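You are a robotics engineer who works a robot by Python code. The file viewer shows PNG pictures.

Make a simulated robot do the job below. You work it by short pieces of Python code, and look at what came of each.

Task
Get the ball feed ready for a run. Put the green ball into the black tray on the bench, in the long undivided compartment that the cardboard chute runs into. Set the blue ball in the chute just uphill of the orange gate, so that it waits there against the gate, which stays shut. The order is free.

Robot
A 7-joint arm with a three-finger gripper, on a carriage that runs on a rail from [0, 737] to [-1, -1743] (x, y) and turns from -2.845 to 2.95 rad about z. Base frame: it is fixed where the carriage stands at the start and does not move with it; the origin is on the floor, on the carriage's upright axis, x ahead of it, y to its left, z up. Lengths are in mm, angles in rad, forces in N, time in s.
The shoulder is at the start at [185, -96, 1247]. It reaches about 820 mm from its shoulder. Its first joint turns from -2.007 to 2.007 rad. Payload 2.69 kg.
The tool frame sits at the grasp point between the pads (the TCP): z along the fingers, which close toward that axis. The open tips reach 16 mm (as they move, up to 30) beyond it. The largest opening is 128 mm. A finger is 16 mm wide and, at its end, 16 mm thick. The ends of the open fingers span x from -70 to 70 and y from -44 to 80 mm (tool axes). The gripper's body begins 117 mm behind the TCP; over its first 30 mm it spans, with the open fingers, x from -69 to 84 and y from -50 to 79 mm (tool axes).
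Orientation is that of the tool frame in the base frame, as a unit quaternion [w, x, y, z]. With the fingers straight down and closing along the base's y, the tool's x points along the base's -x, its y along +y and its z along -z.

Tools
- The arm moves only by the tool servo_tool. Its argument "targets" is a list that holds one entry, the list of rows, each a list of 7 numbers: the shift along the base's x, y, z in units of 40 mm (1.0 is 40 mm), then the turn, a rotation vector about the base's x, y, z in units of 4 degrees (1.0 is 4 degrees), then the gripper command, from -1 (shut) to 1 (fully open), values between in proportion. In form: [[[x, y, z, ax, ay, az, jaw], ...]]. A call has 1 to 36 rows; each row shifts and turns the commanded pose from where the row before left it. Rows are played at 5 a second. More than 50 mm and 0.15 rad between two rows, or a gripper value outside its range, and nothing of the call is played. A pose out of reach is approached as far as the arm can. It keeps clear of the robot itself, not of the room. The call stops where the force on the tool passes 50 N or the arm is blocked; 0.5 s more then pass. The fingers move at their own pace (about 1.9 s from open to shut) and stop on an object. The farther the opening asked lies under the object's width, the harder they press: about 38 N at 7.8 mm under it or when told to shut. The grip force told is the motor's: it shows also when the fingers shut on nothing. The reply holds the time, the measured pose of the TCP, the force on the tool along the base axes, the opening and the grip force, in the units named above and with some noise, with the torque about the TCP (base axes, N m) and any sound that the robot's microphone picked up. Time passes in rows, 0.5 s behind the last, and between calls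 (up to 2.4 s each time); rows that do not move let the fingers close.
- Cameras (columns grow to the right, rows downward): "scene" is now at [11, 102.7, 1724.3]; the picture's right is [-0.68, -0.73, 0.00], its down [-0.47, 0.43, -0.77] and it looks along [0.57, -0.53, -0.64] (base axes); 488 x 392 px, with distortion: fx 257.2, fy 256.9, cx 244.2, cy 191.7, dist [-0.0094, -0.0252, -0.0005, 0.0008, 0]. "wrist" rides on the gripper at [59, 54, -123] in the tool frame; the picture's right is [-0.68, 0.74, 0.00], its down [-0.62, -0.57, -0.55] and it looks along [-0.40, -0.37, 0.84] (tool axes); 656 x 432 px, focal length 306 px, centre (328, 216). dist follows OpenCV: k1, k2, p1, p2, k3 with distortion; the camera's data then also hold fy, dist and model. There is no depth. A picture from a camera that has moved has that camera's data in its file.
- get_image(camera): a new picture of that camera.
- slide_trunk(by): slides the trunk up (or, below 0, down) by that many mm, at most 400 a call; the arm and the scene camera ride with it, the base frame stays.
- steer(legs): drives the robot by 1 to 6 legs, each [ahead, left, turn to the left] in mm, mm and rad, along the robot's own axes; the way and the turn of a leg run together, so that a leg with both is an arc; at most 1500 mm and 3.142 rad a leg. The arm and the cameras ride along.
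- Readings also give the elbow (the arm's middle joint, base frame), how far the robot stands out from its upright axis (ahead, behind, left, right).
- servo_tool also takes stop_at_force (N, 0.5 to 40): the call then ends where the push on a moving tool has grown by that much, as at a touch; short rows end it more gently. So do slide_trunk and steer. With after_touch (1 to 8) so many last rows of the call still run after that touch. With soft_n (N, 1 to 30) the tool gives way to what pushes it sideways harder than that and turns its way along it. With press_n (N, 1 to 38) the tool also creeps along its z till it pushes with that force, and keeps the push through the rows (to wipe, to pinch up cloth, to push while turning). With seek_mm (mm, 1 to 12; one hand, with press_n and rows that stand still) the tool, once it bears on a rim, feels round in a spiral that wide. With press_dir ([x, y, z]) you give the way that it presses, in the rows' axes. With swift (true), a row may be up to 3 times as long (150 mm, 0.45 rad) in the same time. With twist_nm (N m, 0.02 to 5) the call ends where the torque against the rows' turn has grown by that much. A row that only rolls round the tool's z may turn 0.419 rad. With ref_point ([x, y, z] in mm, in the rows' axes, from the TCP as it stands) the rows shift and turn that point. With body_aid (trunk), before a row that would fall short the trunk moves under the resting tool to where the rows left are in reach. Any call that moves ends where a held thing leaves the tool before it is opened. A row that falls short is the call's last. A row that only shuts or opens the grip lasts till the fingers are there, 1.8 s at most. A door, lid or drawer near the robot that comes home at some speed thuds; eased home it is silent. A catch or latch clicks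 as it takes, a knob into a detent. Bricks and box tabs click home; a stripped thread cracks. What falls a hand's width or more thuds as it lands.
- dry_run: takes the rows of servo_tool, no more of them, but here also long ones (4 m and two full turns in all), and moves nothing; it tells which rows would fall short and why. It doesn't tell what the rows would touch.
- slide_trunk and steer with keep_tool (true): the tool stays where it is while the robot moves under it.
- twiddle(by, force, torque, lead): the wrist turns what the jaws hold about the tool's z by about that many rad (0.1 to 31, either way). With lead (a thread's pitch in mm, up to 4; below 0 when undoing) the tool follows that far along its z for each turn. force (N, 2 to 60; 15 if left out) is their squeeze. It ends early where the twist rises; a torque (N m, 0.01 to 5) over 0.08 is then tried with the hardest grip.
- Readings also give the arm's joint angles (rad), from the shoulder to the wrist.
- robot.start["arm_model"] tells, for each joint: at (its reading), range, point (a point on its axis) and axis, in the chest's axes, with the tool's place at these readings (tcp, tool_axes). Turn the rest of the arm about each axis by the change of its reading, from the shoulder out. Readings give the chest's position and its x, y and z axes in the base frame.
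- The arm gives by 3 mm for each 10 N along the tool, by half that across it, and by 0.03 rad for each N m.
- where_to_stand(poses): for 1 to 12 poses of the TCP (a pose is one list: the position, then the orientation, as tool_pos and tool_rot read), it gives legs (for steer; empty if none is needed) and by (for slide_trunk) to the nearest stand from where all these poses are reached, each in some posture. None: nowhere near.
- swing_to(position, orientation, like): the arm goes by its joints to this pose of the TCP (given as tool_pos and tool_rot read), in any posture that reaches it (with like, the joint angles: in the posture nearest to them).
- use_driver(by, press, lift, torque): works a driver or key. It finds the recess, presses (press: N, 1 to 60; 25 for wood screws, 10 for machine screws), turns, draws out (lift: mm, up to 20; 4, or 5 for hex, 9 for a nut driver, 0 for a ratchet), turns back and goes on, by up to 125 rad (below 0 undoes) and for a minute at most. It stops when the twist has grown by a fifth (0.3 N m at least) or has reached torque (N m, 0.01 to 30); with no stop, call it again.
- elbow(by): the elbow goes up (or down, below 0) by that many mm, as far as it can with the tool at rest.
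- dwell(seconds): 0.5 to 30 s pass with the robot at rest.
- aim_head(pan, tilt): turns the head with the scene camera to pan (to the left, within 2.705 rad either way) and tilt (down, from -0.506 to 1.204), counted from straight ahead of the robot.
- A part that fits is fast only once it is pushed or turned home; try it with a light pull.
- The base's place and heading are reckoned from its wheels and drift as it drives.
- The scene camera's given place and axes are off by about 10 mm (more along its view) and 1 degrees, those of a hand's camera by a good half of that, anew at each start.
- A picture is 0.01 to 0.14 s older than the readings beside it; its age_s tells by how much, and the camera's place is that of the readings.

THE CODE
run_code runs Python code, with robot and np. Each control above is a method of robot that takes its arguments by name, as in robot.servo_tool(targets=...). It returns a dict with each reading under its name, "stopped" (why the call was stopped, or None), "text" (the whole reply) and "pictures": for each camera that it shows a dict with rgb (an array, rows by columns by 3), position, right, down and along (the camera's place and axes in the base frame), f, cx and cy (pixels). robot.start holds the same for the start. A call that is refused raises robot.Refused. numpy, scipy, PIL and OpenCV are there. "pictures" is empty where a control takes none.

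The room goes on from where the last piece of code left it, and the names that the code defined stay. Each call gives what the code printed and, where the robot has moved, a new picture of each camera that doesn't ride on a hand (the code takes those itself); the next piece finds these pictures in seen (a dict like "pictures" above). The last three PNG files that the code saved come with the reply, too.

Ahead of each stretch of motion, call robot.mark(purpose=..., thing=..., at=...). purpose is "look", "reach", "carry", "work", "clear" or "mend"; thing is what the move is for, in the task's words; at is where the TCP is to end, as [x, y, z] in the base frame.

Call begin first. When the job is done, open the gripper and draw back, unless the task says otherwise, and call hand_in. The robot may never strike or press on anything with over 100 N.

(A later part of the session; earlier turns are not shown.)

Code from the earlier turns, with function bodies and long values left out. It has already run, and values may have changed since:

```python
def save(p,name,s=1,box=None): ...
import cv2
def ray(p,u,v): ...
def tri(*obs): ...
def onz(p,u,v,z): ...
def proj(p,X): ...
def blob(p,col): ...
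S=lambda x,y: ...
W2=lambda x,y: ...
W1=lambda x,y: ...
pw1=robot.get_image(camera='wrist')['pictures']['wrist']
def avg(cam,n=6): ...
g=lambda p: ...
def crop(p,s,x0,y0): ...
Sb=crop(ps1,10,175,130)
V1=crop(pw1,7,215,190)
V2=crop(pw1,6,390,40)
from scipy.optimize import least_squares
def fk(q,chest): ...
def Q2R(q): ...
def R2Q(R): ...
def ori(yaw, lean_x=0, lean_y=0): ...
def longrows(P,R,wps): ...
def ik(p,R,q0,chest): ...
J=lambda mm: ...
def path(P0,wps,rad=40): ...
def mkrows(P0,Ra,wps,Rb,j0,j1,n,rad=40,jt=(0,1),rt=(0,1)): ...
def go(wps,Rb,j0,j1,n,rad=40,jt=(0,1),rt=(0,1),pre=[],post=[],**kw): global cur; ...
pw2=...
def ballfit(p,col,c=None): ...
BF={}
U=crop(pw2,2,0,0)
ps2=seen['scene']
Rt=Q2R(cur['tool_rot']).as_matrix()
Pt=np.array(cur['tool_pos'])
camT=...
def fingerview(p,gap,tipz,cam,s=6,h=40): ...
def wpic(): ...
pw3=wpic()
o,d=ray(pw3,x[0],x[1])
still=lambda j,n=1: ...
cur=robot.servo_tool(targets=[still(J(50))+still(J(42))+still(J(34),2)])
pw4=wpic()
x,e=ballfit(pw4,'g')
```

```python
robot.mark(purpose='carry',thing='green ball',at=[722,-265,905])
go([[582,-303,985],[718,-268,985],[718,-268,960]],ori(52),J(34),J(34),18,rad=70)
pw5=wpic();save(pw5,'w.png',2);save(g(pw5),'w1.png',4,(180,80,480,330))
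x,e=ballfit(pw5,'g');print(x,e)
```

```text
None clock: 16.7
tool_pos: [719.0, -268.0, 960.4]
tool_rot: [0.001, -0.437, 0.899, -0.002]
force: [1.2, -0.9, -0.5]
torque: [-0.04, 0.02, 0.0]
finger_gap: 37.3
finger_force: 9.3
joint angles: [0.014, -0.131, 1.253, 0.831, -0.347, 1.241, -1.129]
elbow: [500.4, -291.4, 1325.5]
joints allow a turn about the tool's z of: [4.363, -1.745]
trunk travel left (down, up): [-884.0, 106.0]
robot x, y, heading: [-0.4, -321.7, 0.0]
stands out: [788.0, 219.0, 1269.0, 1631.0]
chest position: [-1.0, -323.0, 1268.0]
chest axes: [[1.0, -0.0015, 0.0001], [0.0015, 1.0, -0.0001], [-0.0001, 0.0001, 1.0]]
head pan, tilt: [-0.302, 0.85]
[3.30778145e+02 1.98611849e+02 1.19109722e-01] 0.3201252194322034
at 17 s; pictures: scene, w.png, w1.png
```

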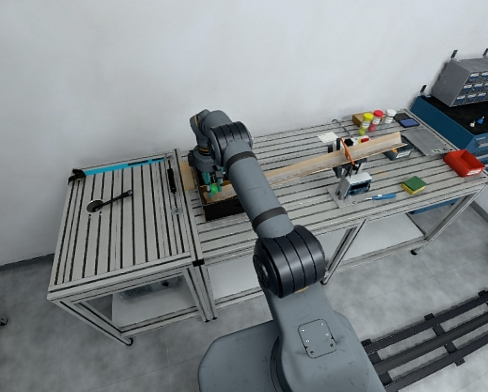

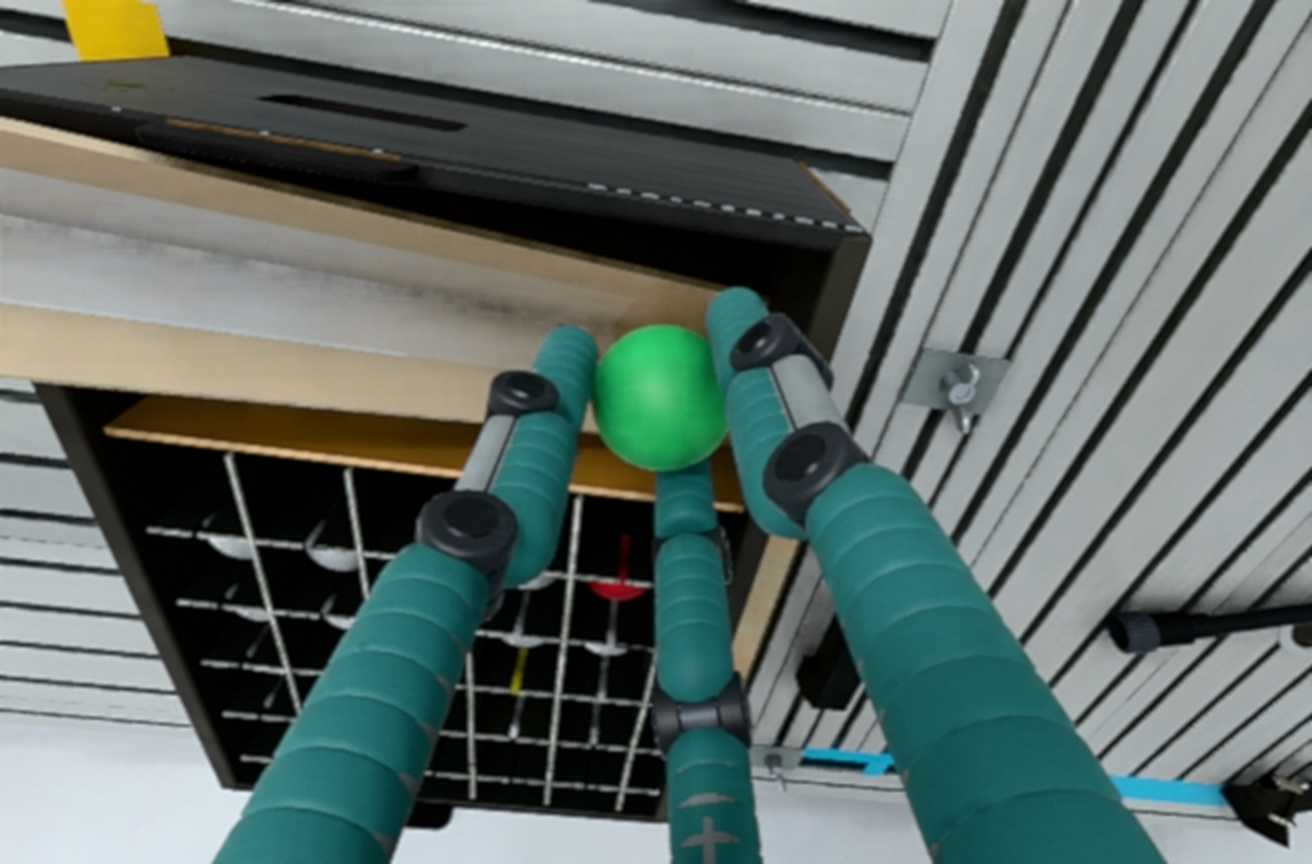

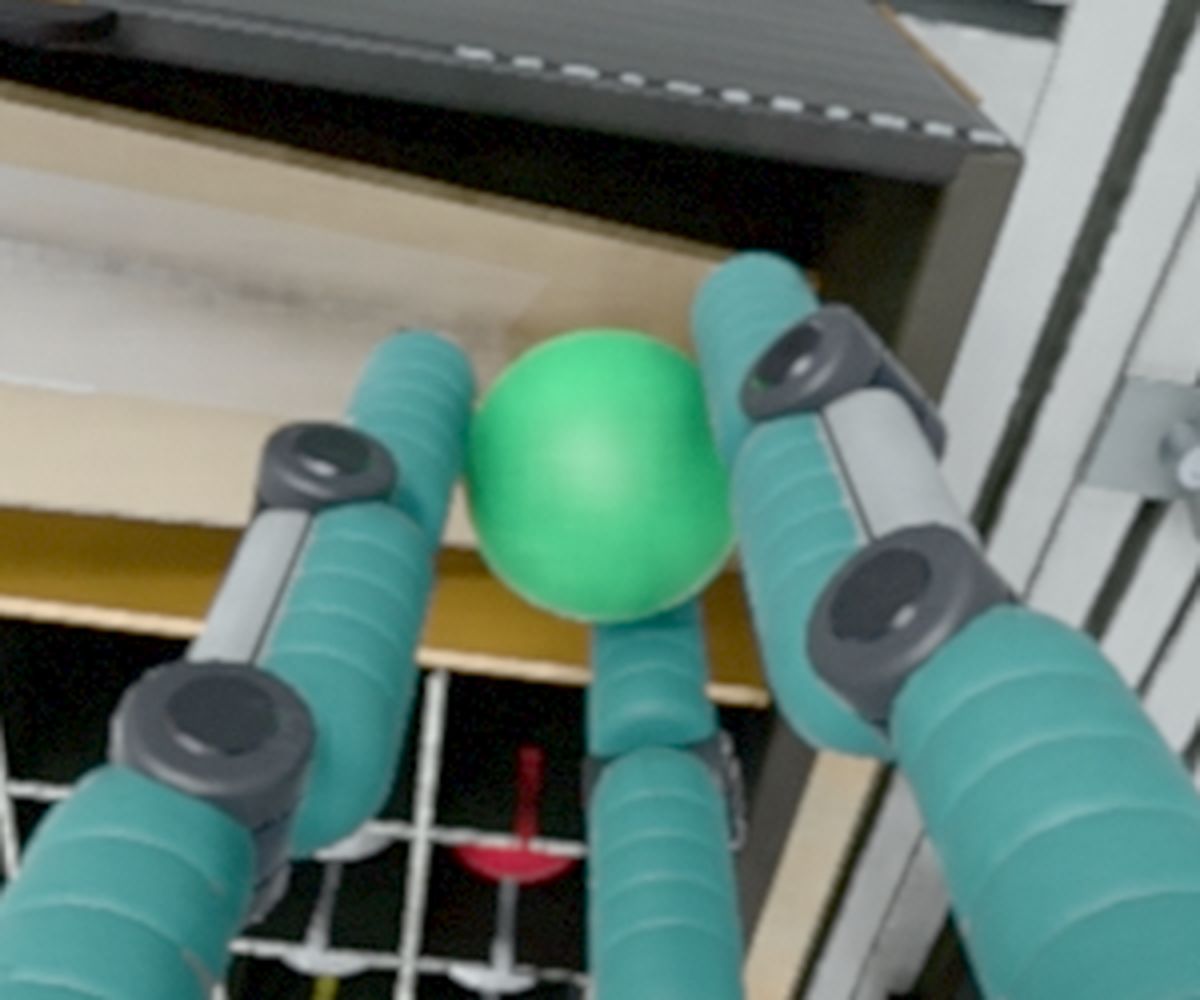

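```python
U5=crop(pw5,2,0,0)
def fitline(obs):
    def f(x):
        a=np.array([x[0],-300,x[1]]);dl=np.array([x[2],1,x[3]]);out=[]
        for p,u,v in obs:
            o,d=ray(p,u,v);n=np.cross(a-o,dl);n/=np.linalg.norm(n);out.append(n@d*p['f'])
        return np.array(out)
    s=least_squares(f,[720,900,.14,-.3]);return s.x,s.fun.round(1)
L={'far':[U5(0,375),U5(480,423),U5(595,433),U(0,820),U(340,774),U(672,726),W1(230,910),W1(1200,140),W2(0,1022),W2(360,765),W2(790,435),V1(240,1040),V1(1120,388),V2(0,1160),V2(595,722)],
'near':[U5(0,116),U5(710,283),U(0,655),U(222,640),W1(127,807),W1(1200,8),W2(0,853),W2(228,668),V1(107,893),V1(1120,148),V2(0,958),V2(450,603)],
'tapefar':[U5(0,302),U5(405,356),U5(530,370),U(0,752),U(185,733),U(355,713),U(600,686),V1(215,972),V2(0,1078),V2(555,668)],
'tapenear':[U5(0,166),U5(630,298),U(0,665),U(220,653)]}
LL={}
for k,v in L.items():
    x,res=fitline(v);LL[k]=x;print(k,x.round(3),res)
print('FL top',tri(W2(703,290),V2(942,203),U(850,657),U5(870,232)))
print('div R',tri(W2(392,772),V2(432,885),U5(105,430)))
print('div L',tri(W2(832,482),Sb(250,568),U5(745,508)))
print('inner corner',onz(*U5(833,252),903),onz(*U5(733,630),903))
o,d=ray(*U5(768,297));x=LL['near']
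for y in(-215,-225,-235,-245): print(y,(proj(pw5,[x[0]+x[2]*(y+300),y,x[1]+x[3]*(y+300)])+.5)*2)
o,d=ray(pw5,330.8,198.6);print('ball',o+d*19/np.sin(.1206))
```

```text
far [ 7.65616e+02  8.94437e+02  1.92000e-01 -3.54000e-01] [ 0.1  0.6  0.  -0.2  0.3 -0.1  0.7 -5.8 -0.   1.3 -0.2  0.2  0.6 -0.1
  0.5]
near [ 7.03703e+02  8.78837e+02  1.98000e-01 -3.75000e-01] [ 0.1 -0.1  0.3 -0.3 -0.1  0.3  1.  -0.9 -1.   1.   0.8 -1.2]
tapefar [ 7.52751e+02  8.77645e+02  2.05000e-01 -3.72000e-01] [ 1.4  0.6 -1.1 -0.   0.4 -0.1 -0.1 -0.2 -1.6 -1. ]
tapenear [ 7.17244e+02  8.75176e+02  1.90000e-01 -3.49000e-01] [0. 0. 0. 0.]
FL top (array([ 678.1, -211.2,  902.5]), [2.9, 1.1, 2.6, 2.3])
div R (array([ 782.9, -451.9,  906.1]), [2.1, 0.9, 1.3])
div L (array([ 794.4, -220.1,  891.9]), [0.5, 1.4, 0.9])
inner corner [ 683.8 -222.2  903. ] [ 855.  -212.6  903. ]
-215 [788.85516774 301.95722674]
-225 [767.53953701 296.92320178]
-235 [745.31887461 291.67543919]
-245 [722.13429078 286.20003125]
ball [ 715.93710947 -268.06818871  947.1394222 ]
at 17 s; pictures: none, as the robot has not moved
```

```python
L['far'].pop(7)
def jointfit(L):
    ks=list(L)
    def f(x):
        out=[];dl=np.array([x[0],1,x[1]])
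        for i,k in enumerate(ks):
            a=np.array([x[2+2*i],-300,x[3+2*i]])
            for p,u,v in L[k]:
                o,d=ray(p,u,v);n=np.cross(a-o,dl);n/=np.linalg.norm(n);out.append(n@d*p['f'])
        return np.array(out)
    s=least_squares(f,[.19,-.35]+[720,890]*len(ks));return s.x,s.fun.round(1)
x,res=jointfit(L);print(x.round(3),res)
ax=np.array([x[0],1,x[1]]);ax/=np.linalg.norm(ax);lat=np.cross(ax,[0,0,1]);lat/=np.linalg.norm(lat);nn=np.cross(lat,ax)
A0=np.array([x[2],-300,x[3]])
for i,k in enumerate(L): P=np.array([x[2+2*i],-300,x[3+2*i]])-A0;print(k,(P@lat).round(1),(P@nn).round(1))
def onaxis(ob,A):
    o,d=ray(*ob);t=np.linalg.lstsq(np.c_[ax,-d],o-A,rcond=None)[0];return t[0]
S2=crop(ps2,6,180,100)
for far,V,near in [(W1(230,910),W1(200,805),W1(127,810)),(V1(240,1040),V1(183,910),V1(107,897)),(S2(1318,190),S2(1330,258),S2(1365,268))]:
    t=onaxis(far,A0);E=A0+ax*t;out=[]
    for ob in(far,V,near):
        o,d=ray(*ob);P=o+d*((E-o)@ax)/(d@ax)-E;out.append((round(P@lat,1),round(P@nn,1)))
    print(E.round(),out)
a5=avg('wrist',8);im=a5['rgb'][50:240,0:330].astype(float)
save(np.clip((im-90)*2.2,0,255).astype(np.uint8),'w1.png',4)
save(pw1,'w2.png',16,(222,290,292,350))
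```

```text
[ 1.92000e-01 -3.57000e-01  7.66203e+02  8.93832e+02  7.02940e+02
  8.81449e+02  7.51539e+02  8.79174e+02  7.17666e+02  8.73897e+02] [-0.4  0.4 -0.1 -0.5  0.3  0.2  0.3 -0.3  1.1 -0.2 -0.5  0.2 -0.5  0.4
 -0.1 -0.2  0.5 -0.7  0.4  0.3  1.1 -0.9 -0.2  1.2  1.  -1.3  1.1  0.7
 -0.8  0.5  0.6 -0.1 -0.8 -0.8 -1.8 -1.  -0.1  0.1 -0.1  0.1]
far 0.0 0.0
near -62.1 -15.6
tapefar -14.4 -14.7
tapenear -47.7 -21.8
[ 638. -968. 1132.] [(np.float64(0.7), np.float64(0.5)), (np.float64(-25.3), np.float64(-38.2)), (np.float64(-58.9), np.float64(-16.7))]
[ 637. -972. 1133.] [(np.float64(-0.9), np.float64(-0.7)), (np.float64(-25.6), np.float64(-39.7)), (np.float64(-61.0), np.float64(-16.6))]
[ 635. -985. 1138.] [(np.float64(-8.5), np.float64(-8.2)), (np.float64(-32.2), np.float64(-47.0)), (np.float64(-69.5), np.float64(-23.8))]
at 17 s; pictures: w1.png, w2.png
```

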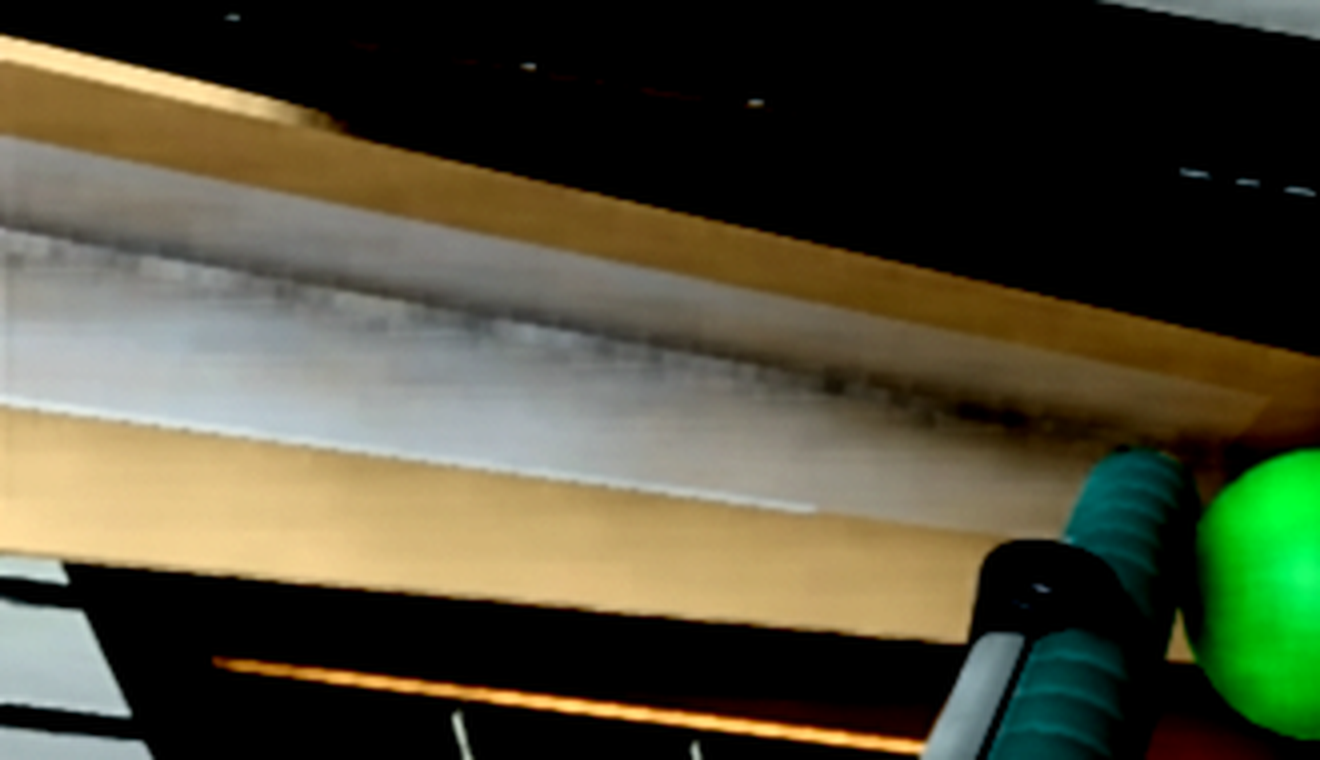

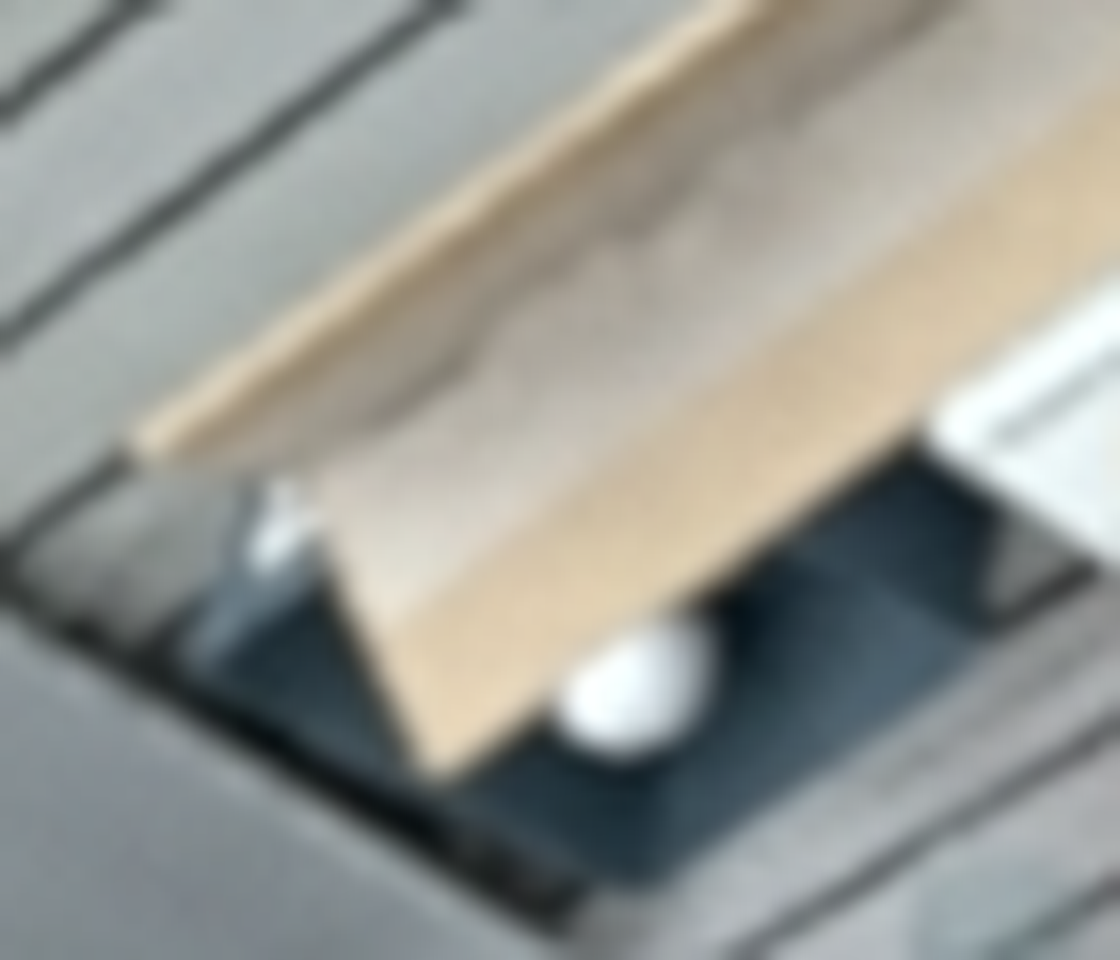

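```python
Vb=A0-26*lat-38*nn
print('crease check',[((proj(pw5,Vb+ax*t)+.5-[0,50])*4).round() for t in(-200,-100,0)])
Rg=ori(49,10)
rows=mkrows(cur['tool_pos'],Q2R(cur['tool_rot']),[[732,-265,935],[737.5,-265,905.5]],Rg,J(34),J(34),12,rad=15,rt=(0,.7))
d=robot.dry_run(targets=[rows]);print(d['text'])
robot.mark(purpose='carry',thing='green ball',at=[737.5,-265,905.5])
cur=robot.servo_tool(targets=[rows],stop_at_force=3);print(cur['stopped'],cur['text'])
pw6=wpic();save(g(pw6),'w.png',2)
```

```text
crease check [array([-455.,  155.]), array([506., 329.]), array([1108.,  437.])]
every row is in reach
None clock: 19.9
tool_pos: [736.6, -265.6, 905.0]
tool_rot: [0.081, -0.413, 0.906, -0.035]
force: [0.0, 0.7, 0.2]
torque: [0.04, -0.02, 0.02]
finger_gap: 37.3
finger_force: 9.8
joint angles: [0.054, -0.188, 1.269, 1.077, -0.215, 0.721, -0.887]
elbow: [500.7, -292.4, 1319.6]
joints allow a turn about the tool's z of: [4.189, -2.094]
trunk travel left (down, up): [-884.0, 106.0]
robot x, y, heading: [-0.4, -321.7, 0.0]
stands out: [785.0, 219.0, 1269.0, 1631.0]
chest position: [-0.9, -323.1, 1268.0]
chest axes: [[1.0, -0.0015, 0.0001], [0.0015, 1.0, 0.0], [-0.0001, 0.0, 1.0]]
head pan, tilt: [-0.302, 0.85]
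at 20 s; pictures: scene, w.png
```

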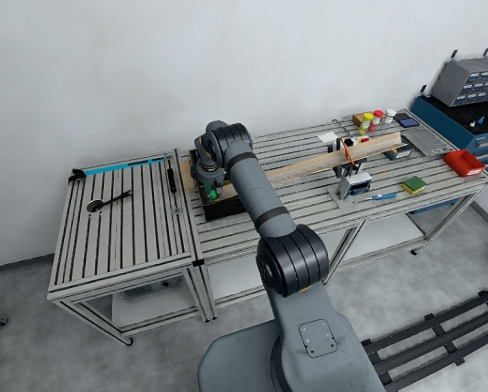

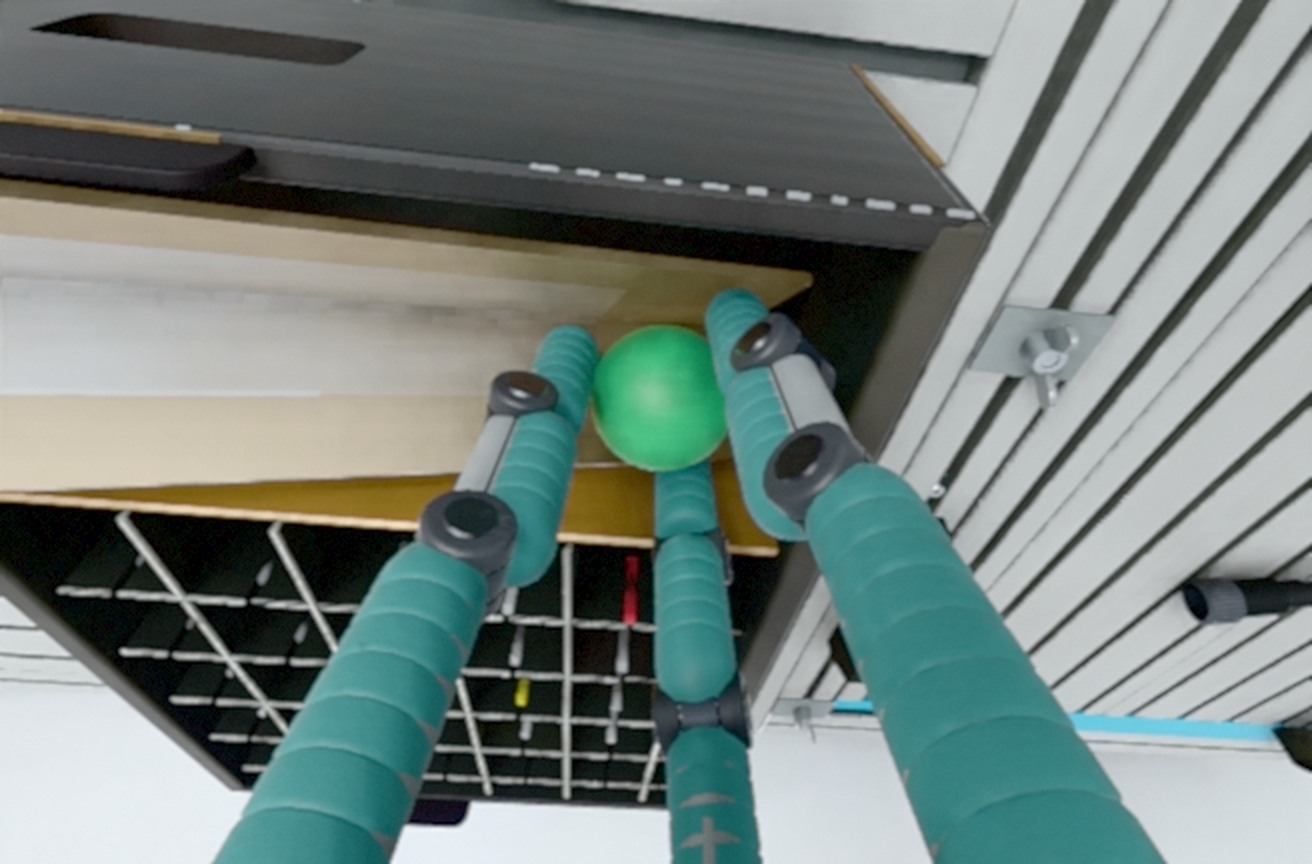

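```python
robot.mark(purpose='clear',thing='green ball',at=[724,-268,975])
go([[724,-268,975]],Rg,J(46),J(46),7,pre=still(J(46),3))
pw7=wpic();save(g(pw7),'w.png',2)
x,e=ballfit(pw7,'g');o,d=ray(pw7,x[0],x[1]);print(x,e,(o+d*19/np.sin(x[2]+.7/305.6)).round(1))
```

```text
None clock: 22.7
tool_pos: [725.0, -266.2, 974.5]
tool_rot: [0.08, -0.413, 0.906, -0.037]
force: [0.0, -0.5, -0.2]
torque: [0.0, -0.05, -0.03]
finger_gap: 45.4
finger_force: 0.2
joint angles: [0.072, -0.218, 1.049, 1.251, -0.244, 0.775, -0.883]
elbow: [480.9, -294.1, 1379.0]
joints allow a turn about the tool's z of: [4.189, -2.094]
trunk travel left (down, up): [-884.0, 106.0]
robot x, y, heading: [-0.4, -321.7, 0.0]
stands out: [772.0, 219.0, 1269.0, 1631.0]
chest position: [-0.9, -323.1, 1268.0]
chest axes: [[1.0, -0.0015, 0.0], [0.0015, 1.0, 0.0], [0.0, 0.0, 1.0]]
head pan, tilt: [-0.302, 0.85]
[3.59371574e+02 1.42889310e+02 7.53377455e-02] 0.20783648667815569 [ 741.3 -242.4  870.3]
at 23 s; pictures: scene, w.png
```

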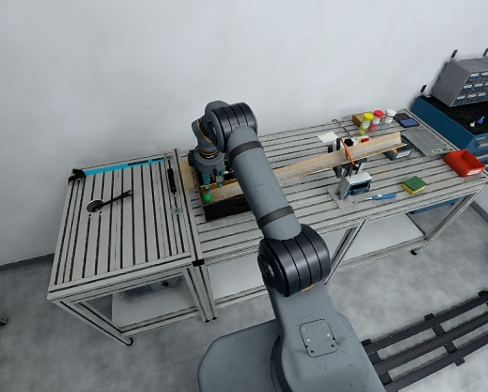

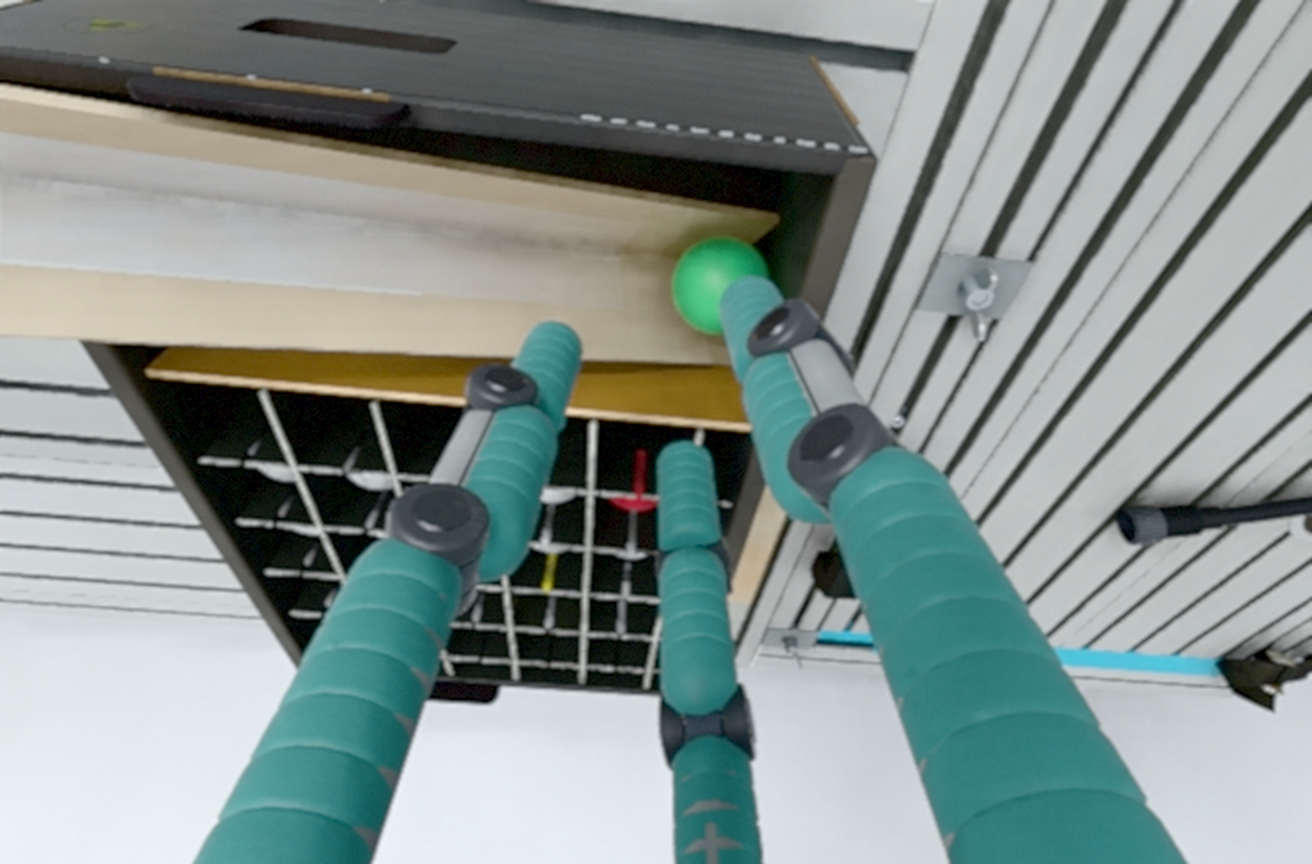

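```python
gb=onz(*BF['g2'],819);bb=onz(*BF['b2'],819);print(gb,bb)
B=bb+np.array([579.5,-303,819])-gb;print(B)
tgt=[float(B[0]),float(B[1]),837.5]
rows=mkrows(cur['tool_pos'],Q2R(cur['tool_rot']),[[600,-335,980],[tgt[0],tgt[1],950],tgt],ori(49),J(46),J(64),20,rad=60,jt=(.2,.6),rt=(0,.7))
d=robot.dry_run(targets=[rows]);print(d['text'])
if 'every row' in d['text'] and abs(B[1]+452)<5 and abs(B[0]-580)<5:
    robot.mark(purpose='reach',thing='blue ball',at=tgt)
    cur=robot.servo_tool(targets=[rows]);print(cur['stopped'],cur['text'])
    pw8=wpic();save(pw8,'w.png',2)
    x,e=ballfit(pw8,'b');o,d=ray(pw8,x[0],x[1]);print(x,e,(o+d*19/np.sin(x[2]+.7/305.6)).round(1))
```

```text
[ 578.8 -303.6  819. ] [ 580.4 -452.9  819. ]
[ 581.1 -452.3  819. ]
every row is in reach
None clock: 27.0
tool_pos: [580.5, -452.9, 838.8]
tool_rot: [-0.001, -0.412, 0.911, 0.001]
force: [0.5, 0.0, -0.1]
torque: [0.02, 0.02, -0.04]
finger_gap: 64.6
finger_force: 0.0
joint angles: [0.389, -0.202, 1.227, 1.623, -0.079, 0.342, -1.131]
elbow: [478.7, -431.6, 1330.4]
joints allow a turn about the tool's z of: [4.363, -1.92]
trunk travel left (down, up): [-884.0, 106.0]
robot x, y, heading: [-0.4, -321.7, 0.0]
stands out: [652.0, 219.0, 1269.0, 1631.0]
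chest position: [-0.8, -323.1, 1268.0]
chest axes: [[1.0, -0.0015, 0.0], [0.0015, 1.0, 0.0], [0.0, 0.0, 1.0]]
head pan, tilt: [-0.302, 0.85]
[3.29868203e+02 1.95474186e+02 1.16332449e-01] 0.12683373557176925 [ 578.  -452.6  821.6]
at 27 s; pictures: scene, w.png
```

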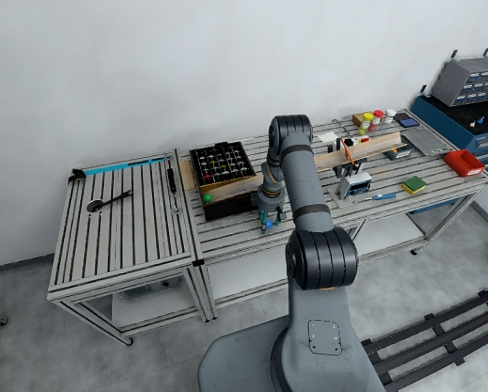

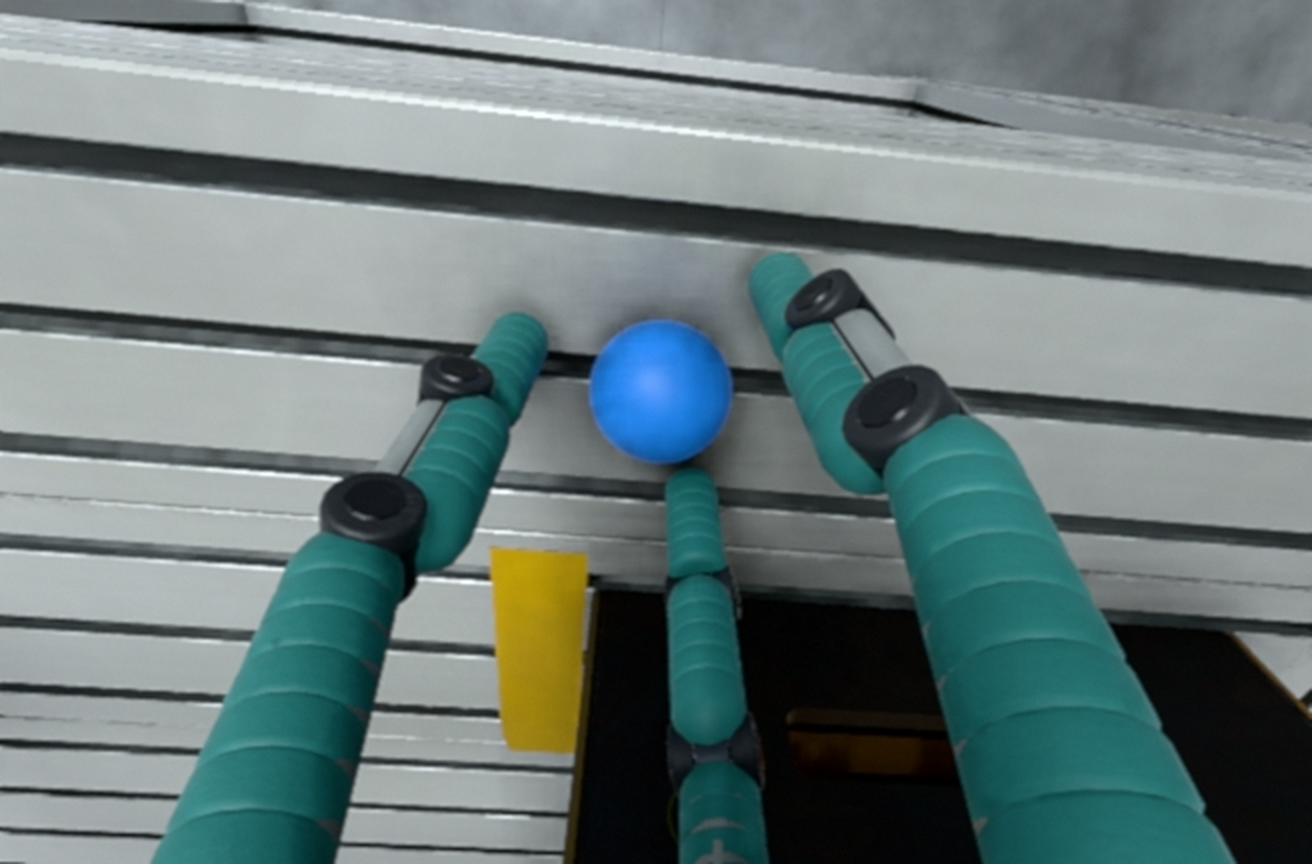

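```python
cur=robot.servo_tool(targets=[still(J(50))+still(J(42))+still(J(34),2)]);print(cur['finger_gap'],cur['finger_force'])
if 35.5<cur['finger_gap']<40 and cur['finger_force']>4:
    robot.mark(purpose='carry',thing='blue ball',at=[632,-802,1095])
    go([[580,-453,990],[619,-453,1170]],Rg,J(34),J(34),16,rad=80,rt=(.3,1))
pw9=wpic();save(pw9,'w.png',2)
x,e=ballfit(pw9,'b',(330.8,197,36));print(x,e)
```

```text
37.4 11.2
None clock: 32.2
tool_pos: [619.5, -454.1, 1169.5]
tool_rot: [0.077, -0.412, 0.907, -0.036]
force: [0.0, 0.3, 0.4]
torque: [-0.01, 0.0, 0.0]
finger_gap: 37.4
finger_force: 10.7
joint angles: [0.403, -0.22, 0.417, 1.606, -0.265, 1.114, -1.361]
elbow: [349.9, -414.7, 1518.4]
joints allow a turn about the tool's z of: [4.712, -1.745]
trunk travel left (down, up): [-884.0, 106.0]
robot x, y, heading: [-0.4, -321.7, 0.0]
stands out: [668.0, 219.0, 1269.0, 1631.0]
chest position: [-0.7, -323.2, 1268.0]
chest axes: [[1.0, -0.0015, -0.0001], [0.0015, 1.0, 0.0], [0.0001, 0.0, 1.0]]
head pan, tilt: [-0.302, 0.85]
[3.31036200e+02 1.95820385e+02 1.16465623e-01] 0.39939395289613155
at 32 s; pictures: scene, w.png
```

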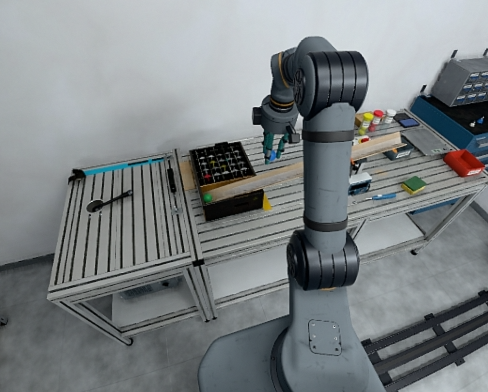

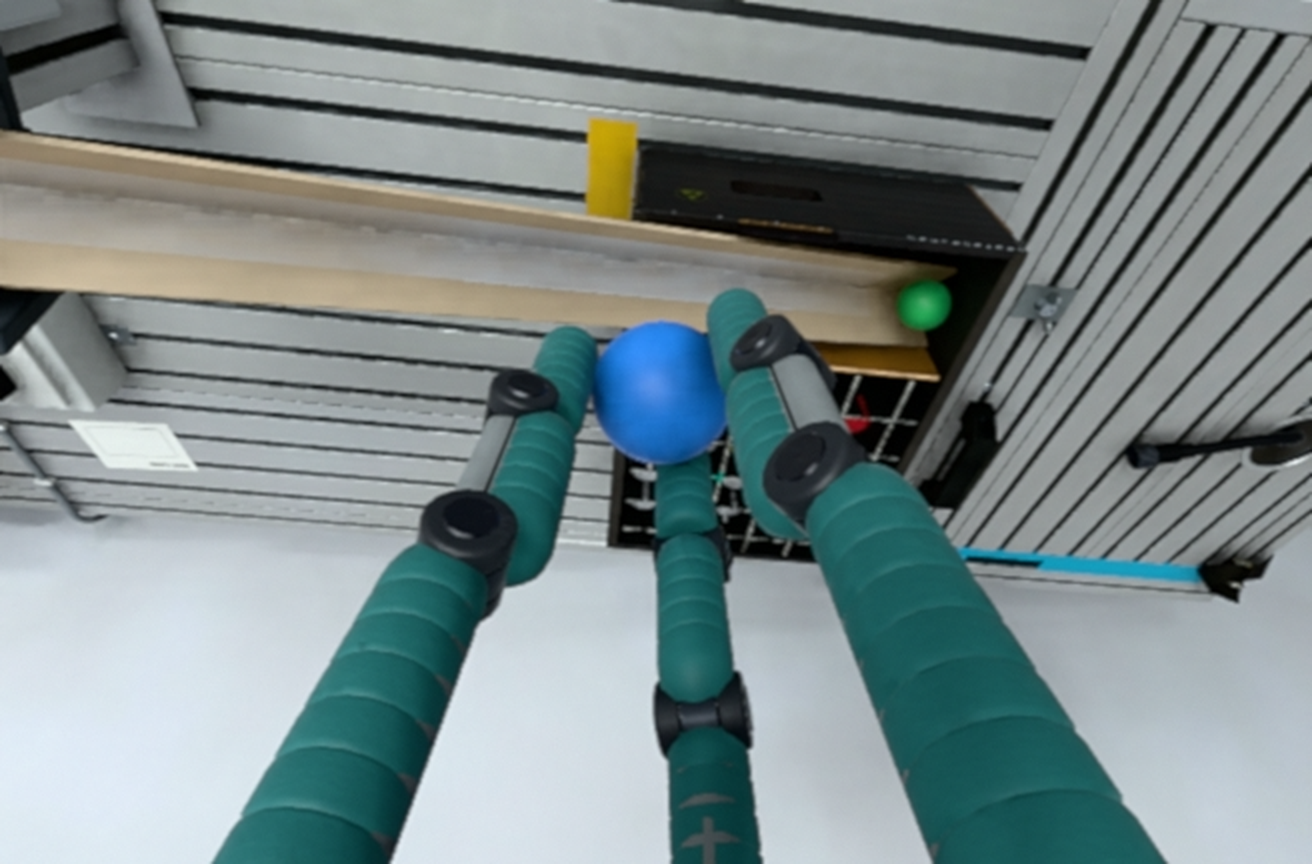

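```python
k=tri(W1(413,473),V1(565,385),S2(1050,398));b=tri(W1(660,722),V1(862,750),S2(968,228));print(k,b)
if b[0][2]<1115 and k[0][2]<1115:
    robot.mark(purpose='carry',thing='blue ball',at=[632,-802,1095])
    cur=robot.steer(legs=[[0,-350,0]]);print(cur['stopped'],cur['text'])
    pw10=avg('wrist',4);save(pw10,'w.png',2);save(pw10,'w1.png',5,(220,40,460,280))
```

```text
(array([ 558.7, -760.1, 1068.7]), [2.2, 4.2, 6.2]) (array([ 706. , -784.2, 1090.3]), [4.3, 6.2, 7.9])
None clock: 34.8
tool_pos: [618.5, -799.3, 1169.1]
tool_rot: [0.078, -0.414, 0.906, -0.036]
force: [-0.4, -0.5, -0.3]
torque: [0.06, 0.01, 0.01]
finger_gap: 37.4
finger_force: 10.4
joint angles: [0.403, -0.22, 0.417, 1.606, -0.265, 1.114, -1.36]
elbow: [349.6, -754.3, 1518.1]
trunk travel left (down, up): [-884.0, 106.0]
robot x, y, heading: [-0.3, -669.8, 0.004]
stands out: [668.0, 218.0, 1615.0, 1285.0]
chest position: [-0.6, -668.2, 1266.9]
chest axes: [[1.0, 0.0001, 0.0], [-0.0001, 1.0, 0.0003], [0.0, -0.0003, 1.0]]
head pan, tilt: [-0.302, 0.85]
at 35 s; pictures: scene, w.png, w1.png
```

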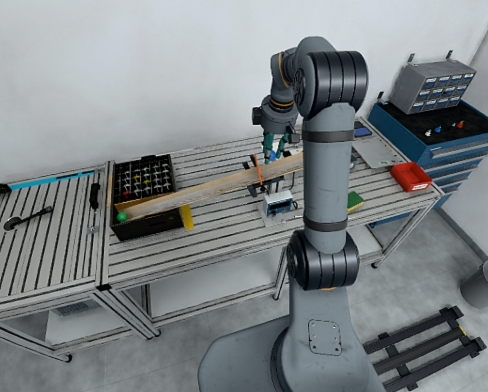

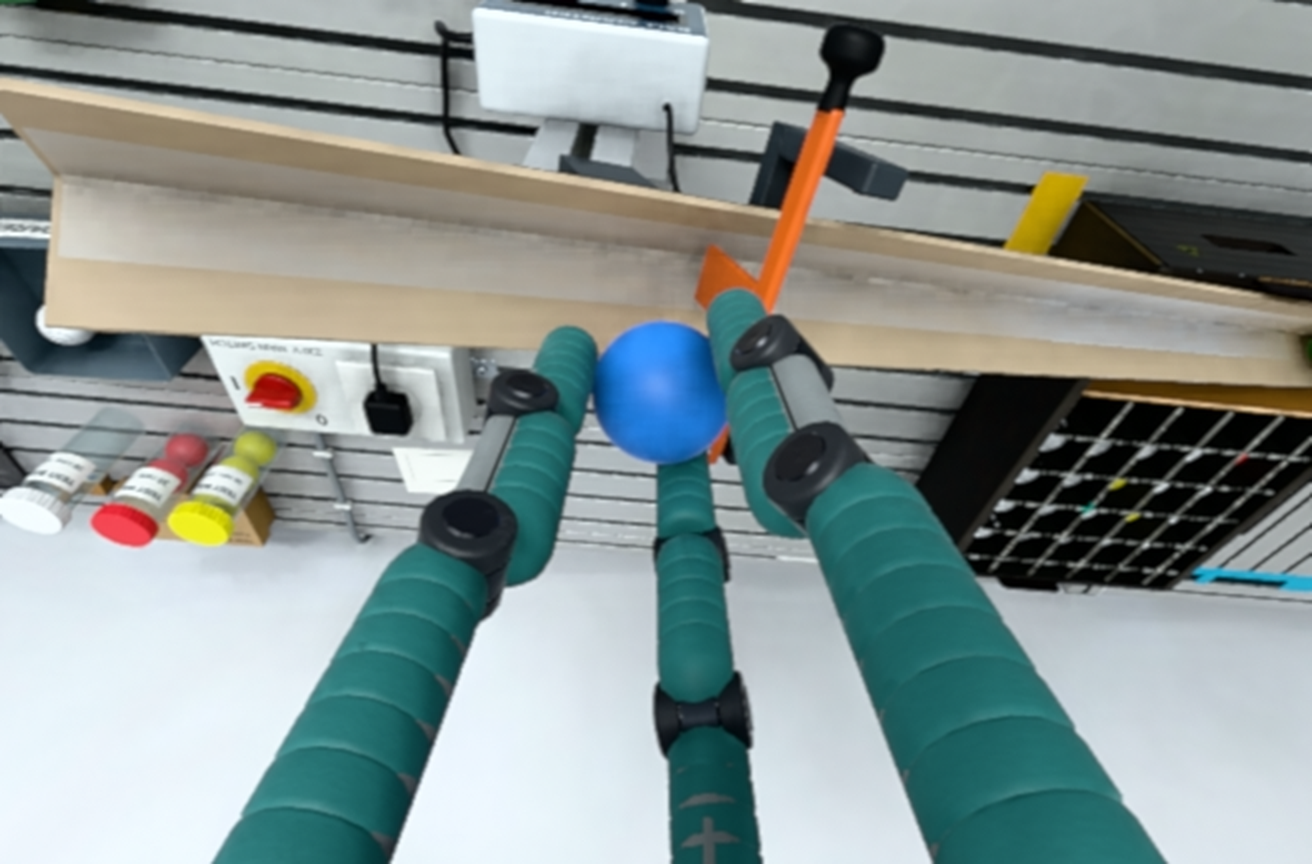

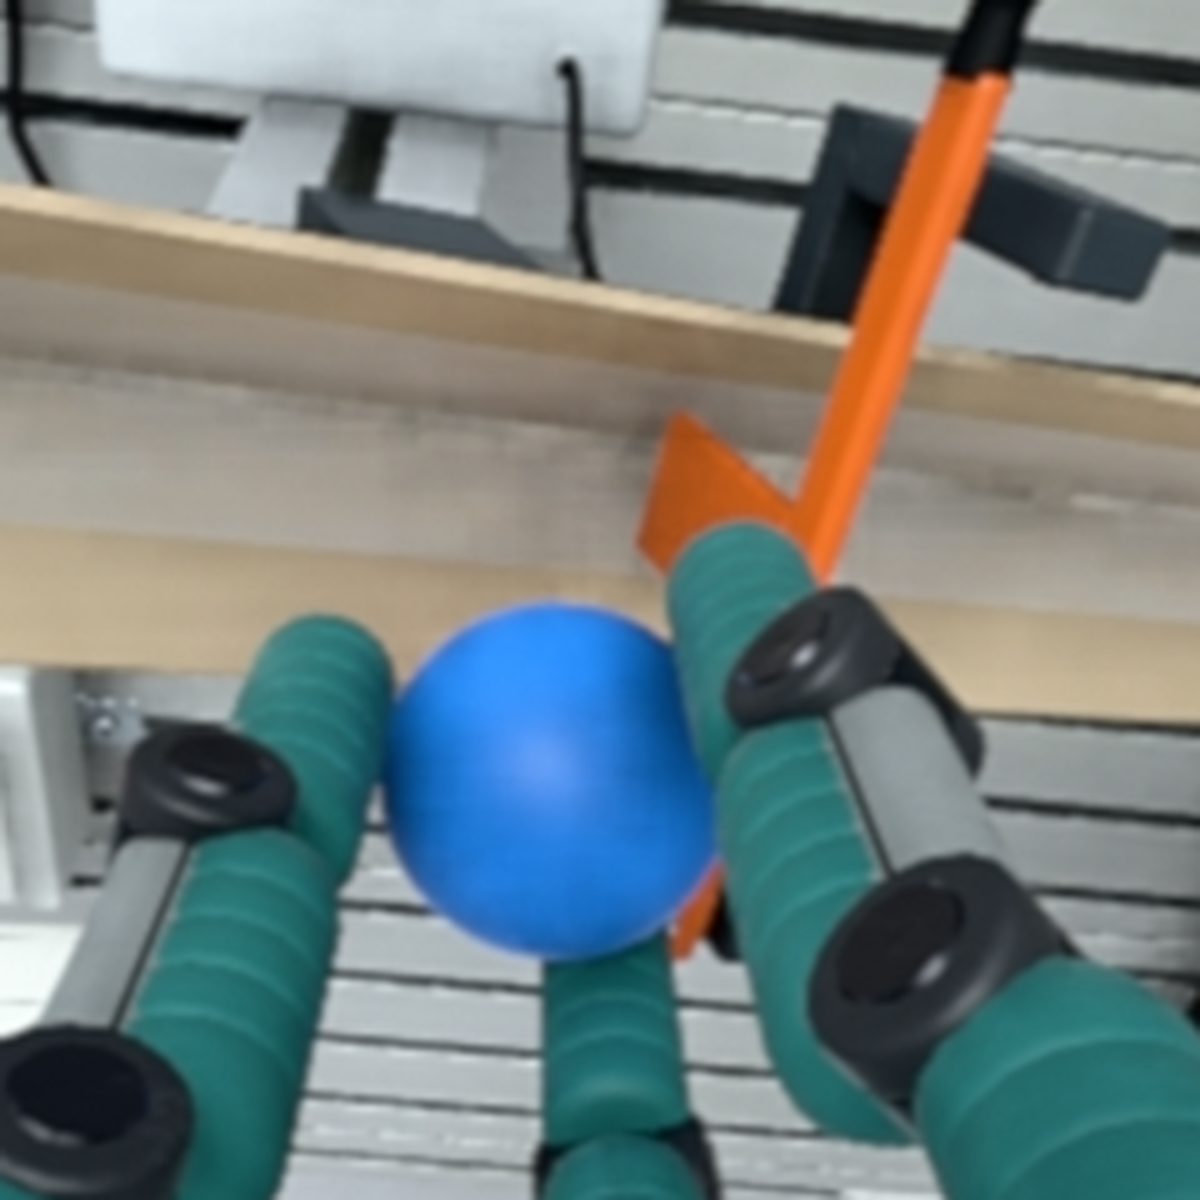

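```python
U10=crop(pw10,2,0,0);Z=crop(pw10,5,220,40);U9=crop(pw9,2,0,0)
print('knob',tri(W1(413,473),V1(565,385),U10(853,48)))
print('bar end',tri(W1(660,722),V1(862,750),Z(680,955)))
print('bar near end',tri(W1(440,500),V1(597,425),Z(978,75)))
print('blade near bottom',tri(W1(565,532),V1(700,512),Z(678,411)))
print('far corner',tri(W1(230,910),V1(240,1040),U10(46,325)))
print('V',tri(W1(200,805),V1(183,910),U10(58,176)))
print('green',tri(U9(923,305),(pw7,359.4,142.9)),(proj(pw10,[742,-241,866])+.5)*2)
def cs(ob,ref):
    # where the sight plane through this pixel (parallel to the chute) passes, relative to the model point ref=(l,n)
    o,d=ray(*ob);o2=np.array([(o-A0)@lat,(o-A0)@nn]);d2=np.array([d@lat,d@nn]);d2/=np.linalg.norm(d2)
    return (o2+d2*((np.array(ref)-o2)@d2)-ref).round(1)
for n_,ob,ref in [('far',U10(46,325),(0,0)),('far',Z(0,664),(0,0)),('far',Z(1200,722),(0,0)),('near',Z(0,184),(-62.1,-15.6)),('near',Z(1200,382),(-62.1,-15.6)),('V',U10(58,176),(-26,-38)),('V',Z(0,356),(-26,-38)),('V',Z(1100,495),(-26,-38)),('far9',U9(0,287),(0,0)),('far9',U9(540,323),(0,0)),('near9',U9(0,130),(-62.1,-15.6)),('near9',U9(600,215),(-62.1,-15.6))]:
    print(n_,cs(ob,ref))
o,d=ray(pw10,331.0,195.8);bc=o+d*19/np.sin(.1165+.7/305.6);print('ball',bc.round(1),pw10['position'])
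r_=robot.get_image(camera='scene');print(r_['text']);save(r_['pictures']['scene'],'s1.png',10,(225,120,315,220))
```

```text
knob (array([ 554.4, -750.8, 1073.9]), [2.1, 1.1, 2.7])
bar end (array([ 697.7, -768.2, 1102.1]), [2.9, 1.5, 1.7])
bar near end (array([ 569.6, -752.9, 1076.5]), [1.9, 0.8, 2.0])
blade near bottom (array([ 634.2, -776.9, 1042. ]), [3.5, 0.9, 3.4])
far corner (array([ 643.6, -983.7, 1123.8]), [1.5, 0.3, 1.3])
V (array([ 612.9, -986.9, 1089.8]), [1.8, 0.7, 2.3])
green (array([ 742.6, -241.8,  865.3]), [1.4, 1.4]) [1342.15901915  352.03669491]
far [-1.9 -1.5]
far [-1.7 -1.3]
far [-2.  -1.6]
near [-2.  -0.8]
near [-3.7 -1.5]
V [-2.2 -1.2]
V [-3.  -1.6]
V [-3.7 -2. ]
far9 [-2.  -1.4]
far9 [-1.8 -1.3]
near9 [-2.7 -1.3]
near9 [-3.7 -1.8]
ball [ 619.9 -796.6 1153.4] [ 519.1 -806.9 1277.6]
taken
at 35 s; pictures: s1.png
```

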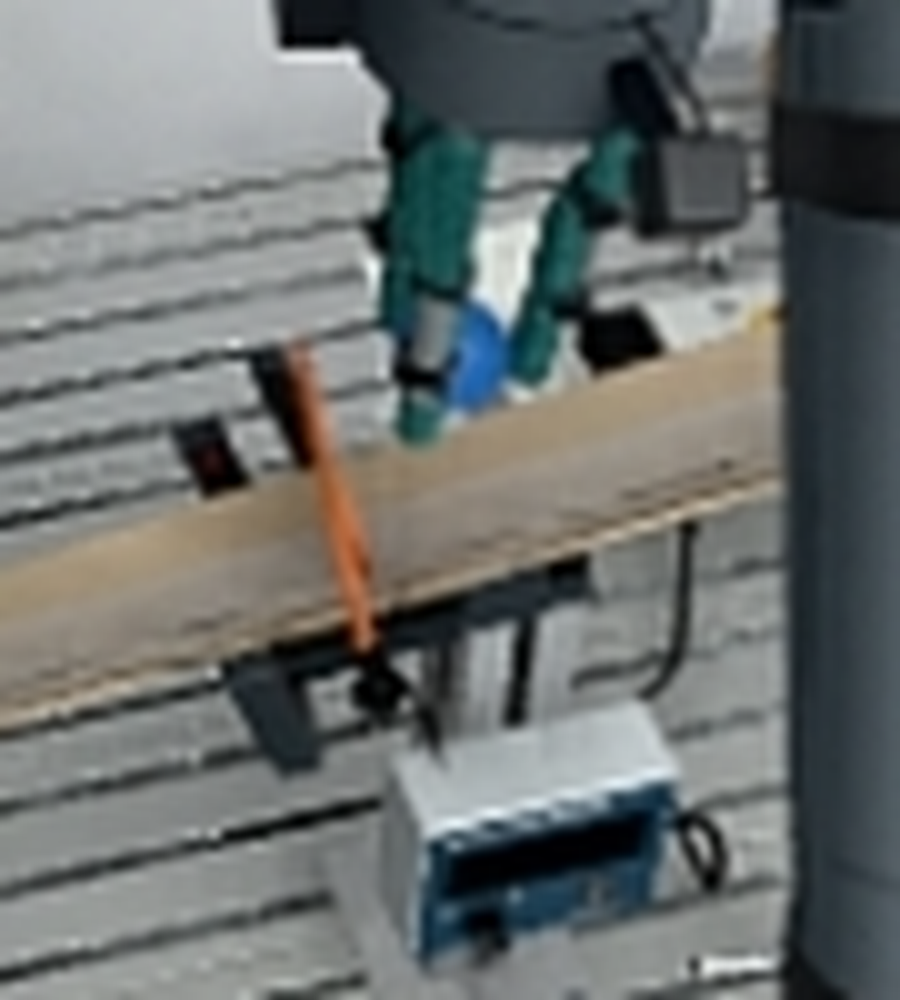

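```python
Pn=pw10['position']-Q2R(cur['tool_rot']).apply([59.4,53.8,-123.3]);print(Pn)
tgt=[630.5,-804.5,1095]
rows=mkrows(Pn,Q2R(cur['tool_rot']),[[624,-804.5,1135],tgt],Rg,J(34),J(34),12,rad=20)
d=robot.dry_run(targets=[rows]);print(d['text'])
robot.mark(purpose='carry',thing='blue ball',at=tgt)
cur=robot.servo_tool(targets=[rows],stop_at_force=3);print(cur['stopped'],cur['text'])
pw11=wpic();save(pw11,'w.png',2);save(pw11,'w1.png',5,(220,80,460,320))
save(robot.get_image(camera='scene')['pictures']['scene'],'s1.png',10,(225,120,315,220))
```

```text
[ 618.58988367 -797.28006266 1169.73476069]
every row is in reach
stopped in row 12: the force on the tool changed by as much as was asked; the commanded pose now lies on the row's line, as far along as the tool got clock: 38.8
tool_pos: [629.1, -804.2, 1097.6]
tool_rot: [0.078, -0.414, 0.906, -0.036]
force: [-0.9, 0.2, -0.1]
torque: [-0.01, 0.01, -0.02]
finger_gap: 37.4
finger_force: 11.3
joint angles: [0.412, -0.22, 0.557, 1.691, -0.173, 0.845, -1.304]
elbow: [380.6, -764.9, 1493.7]
joints allow a turn about the tool's z of: [4.712, -1.745]
trunk travel left (down, up): [-884.0, 106.0]
robot x, y, heading: [-0.3, -670.0, 0.004]
stands out: [678.0, 218.0, 1615.0, 1285.0]
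chest position: [-0.8, -668.1, 1266.8]
chest axes: [[1.0, 0.0001, 0.0002], [-0.0001, 1.0, 0.0], [-0.0002, 0.0, 1.0]]
head pan, tilt: [-0.302, 0.85]
stopped in row 12: the force on the tool changed by as much as was asked; the commanded pose now lies on the row's line, as far along as the tool got
at 39 s; pictures: scene, w.png, w1.png, s1.png
```

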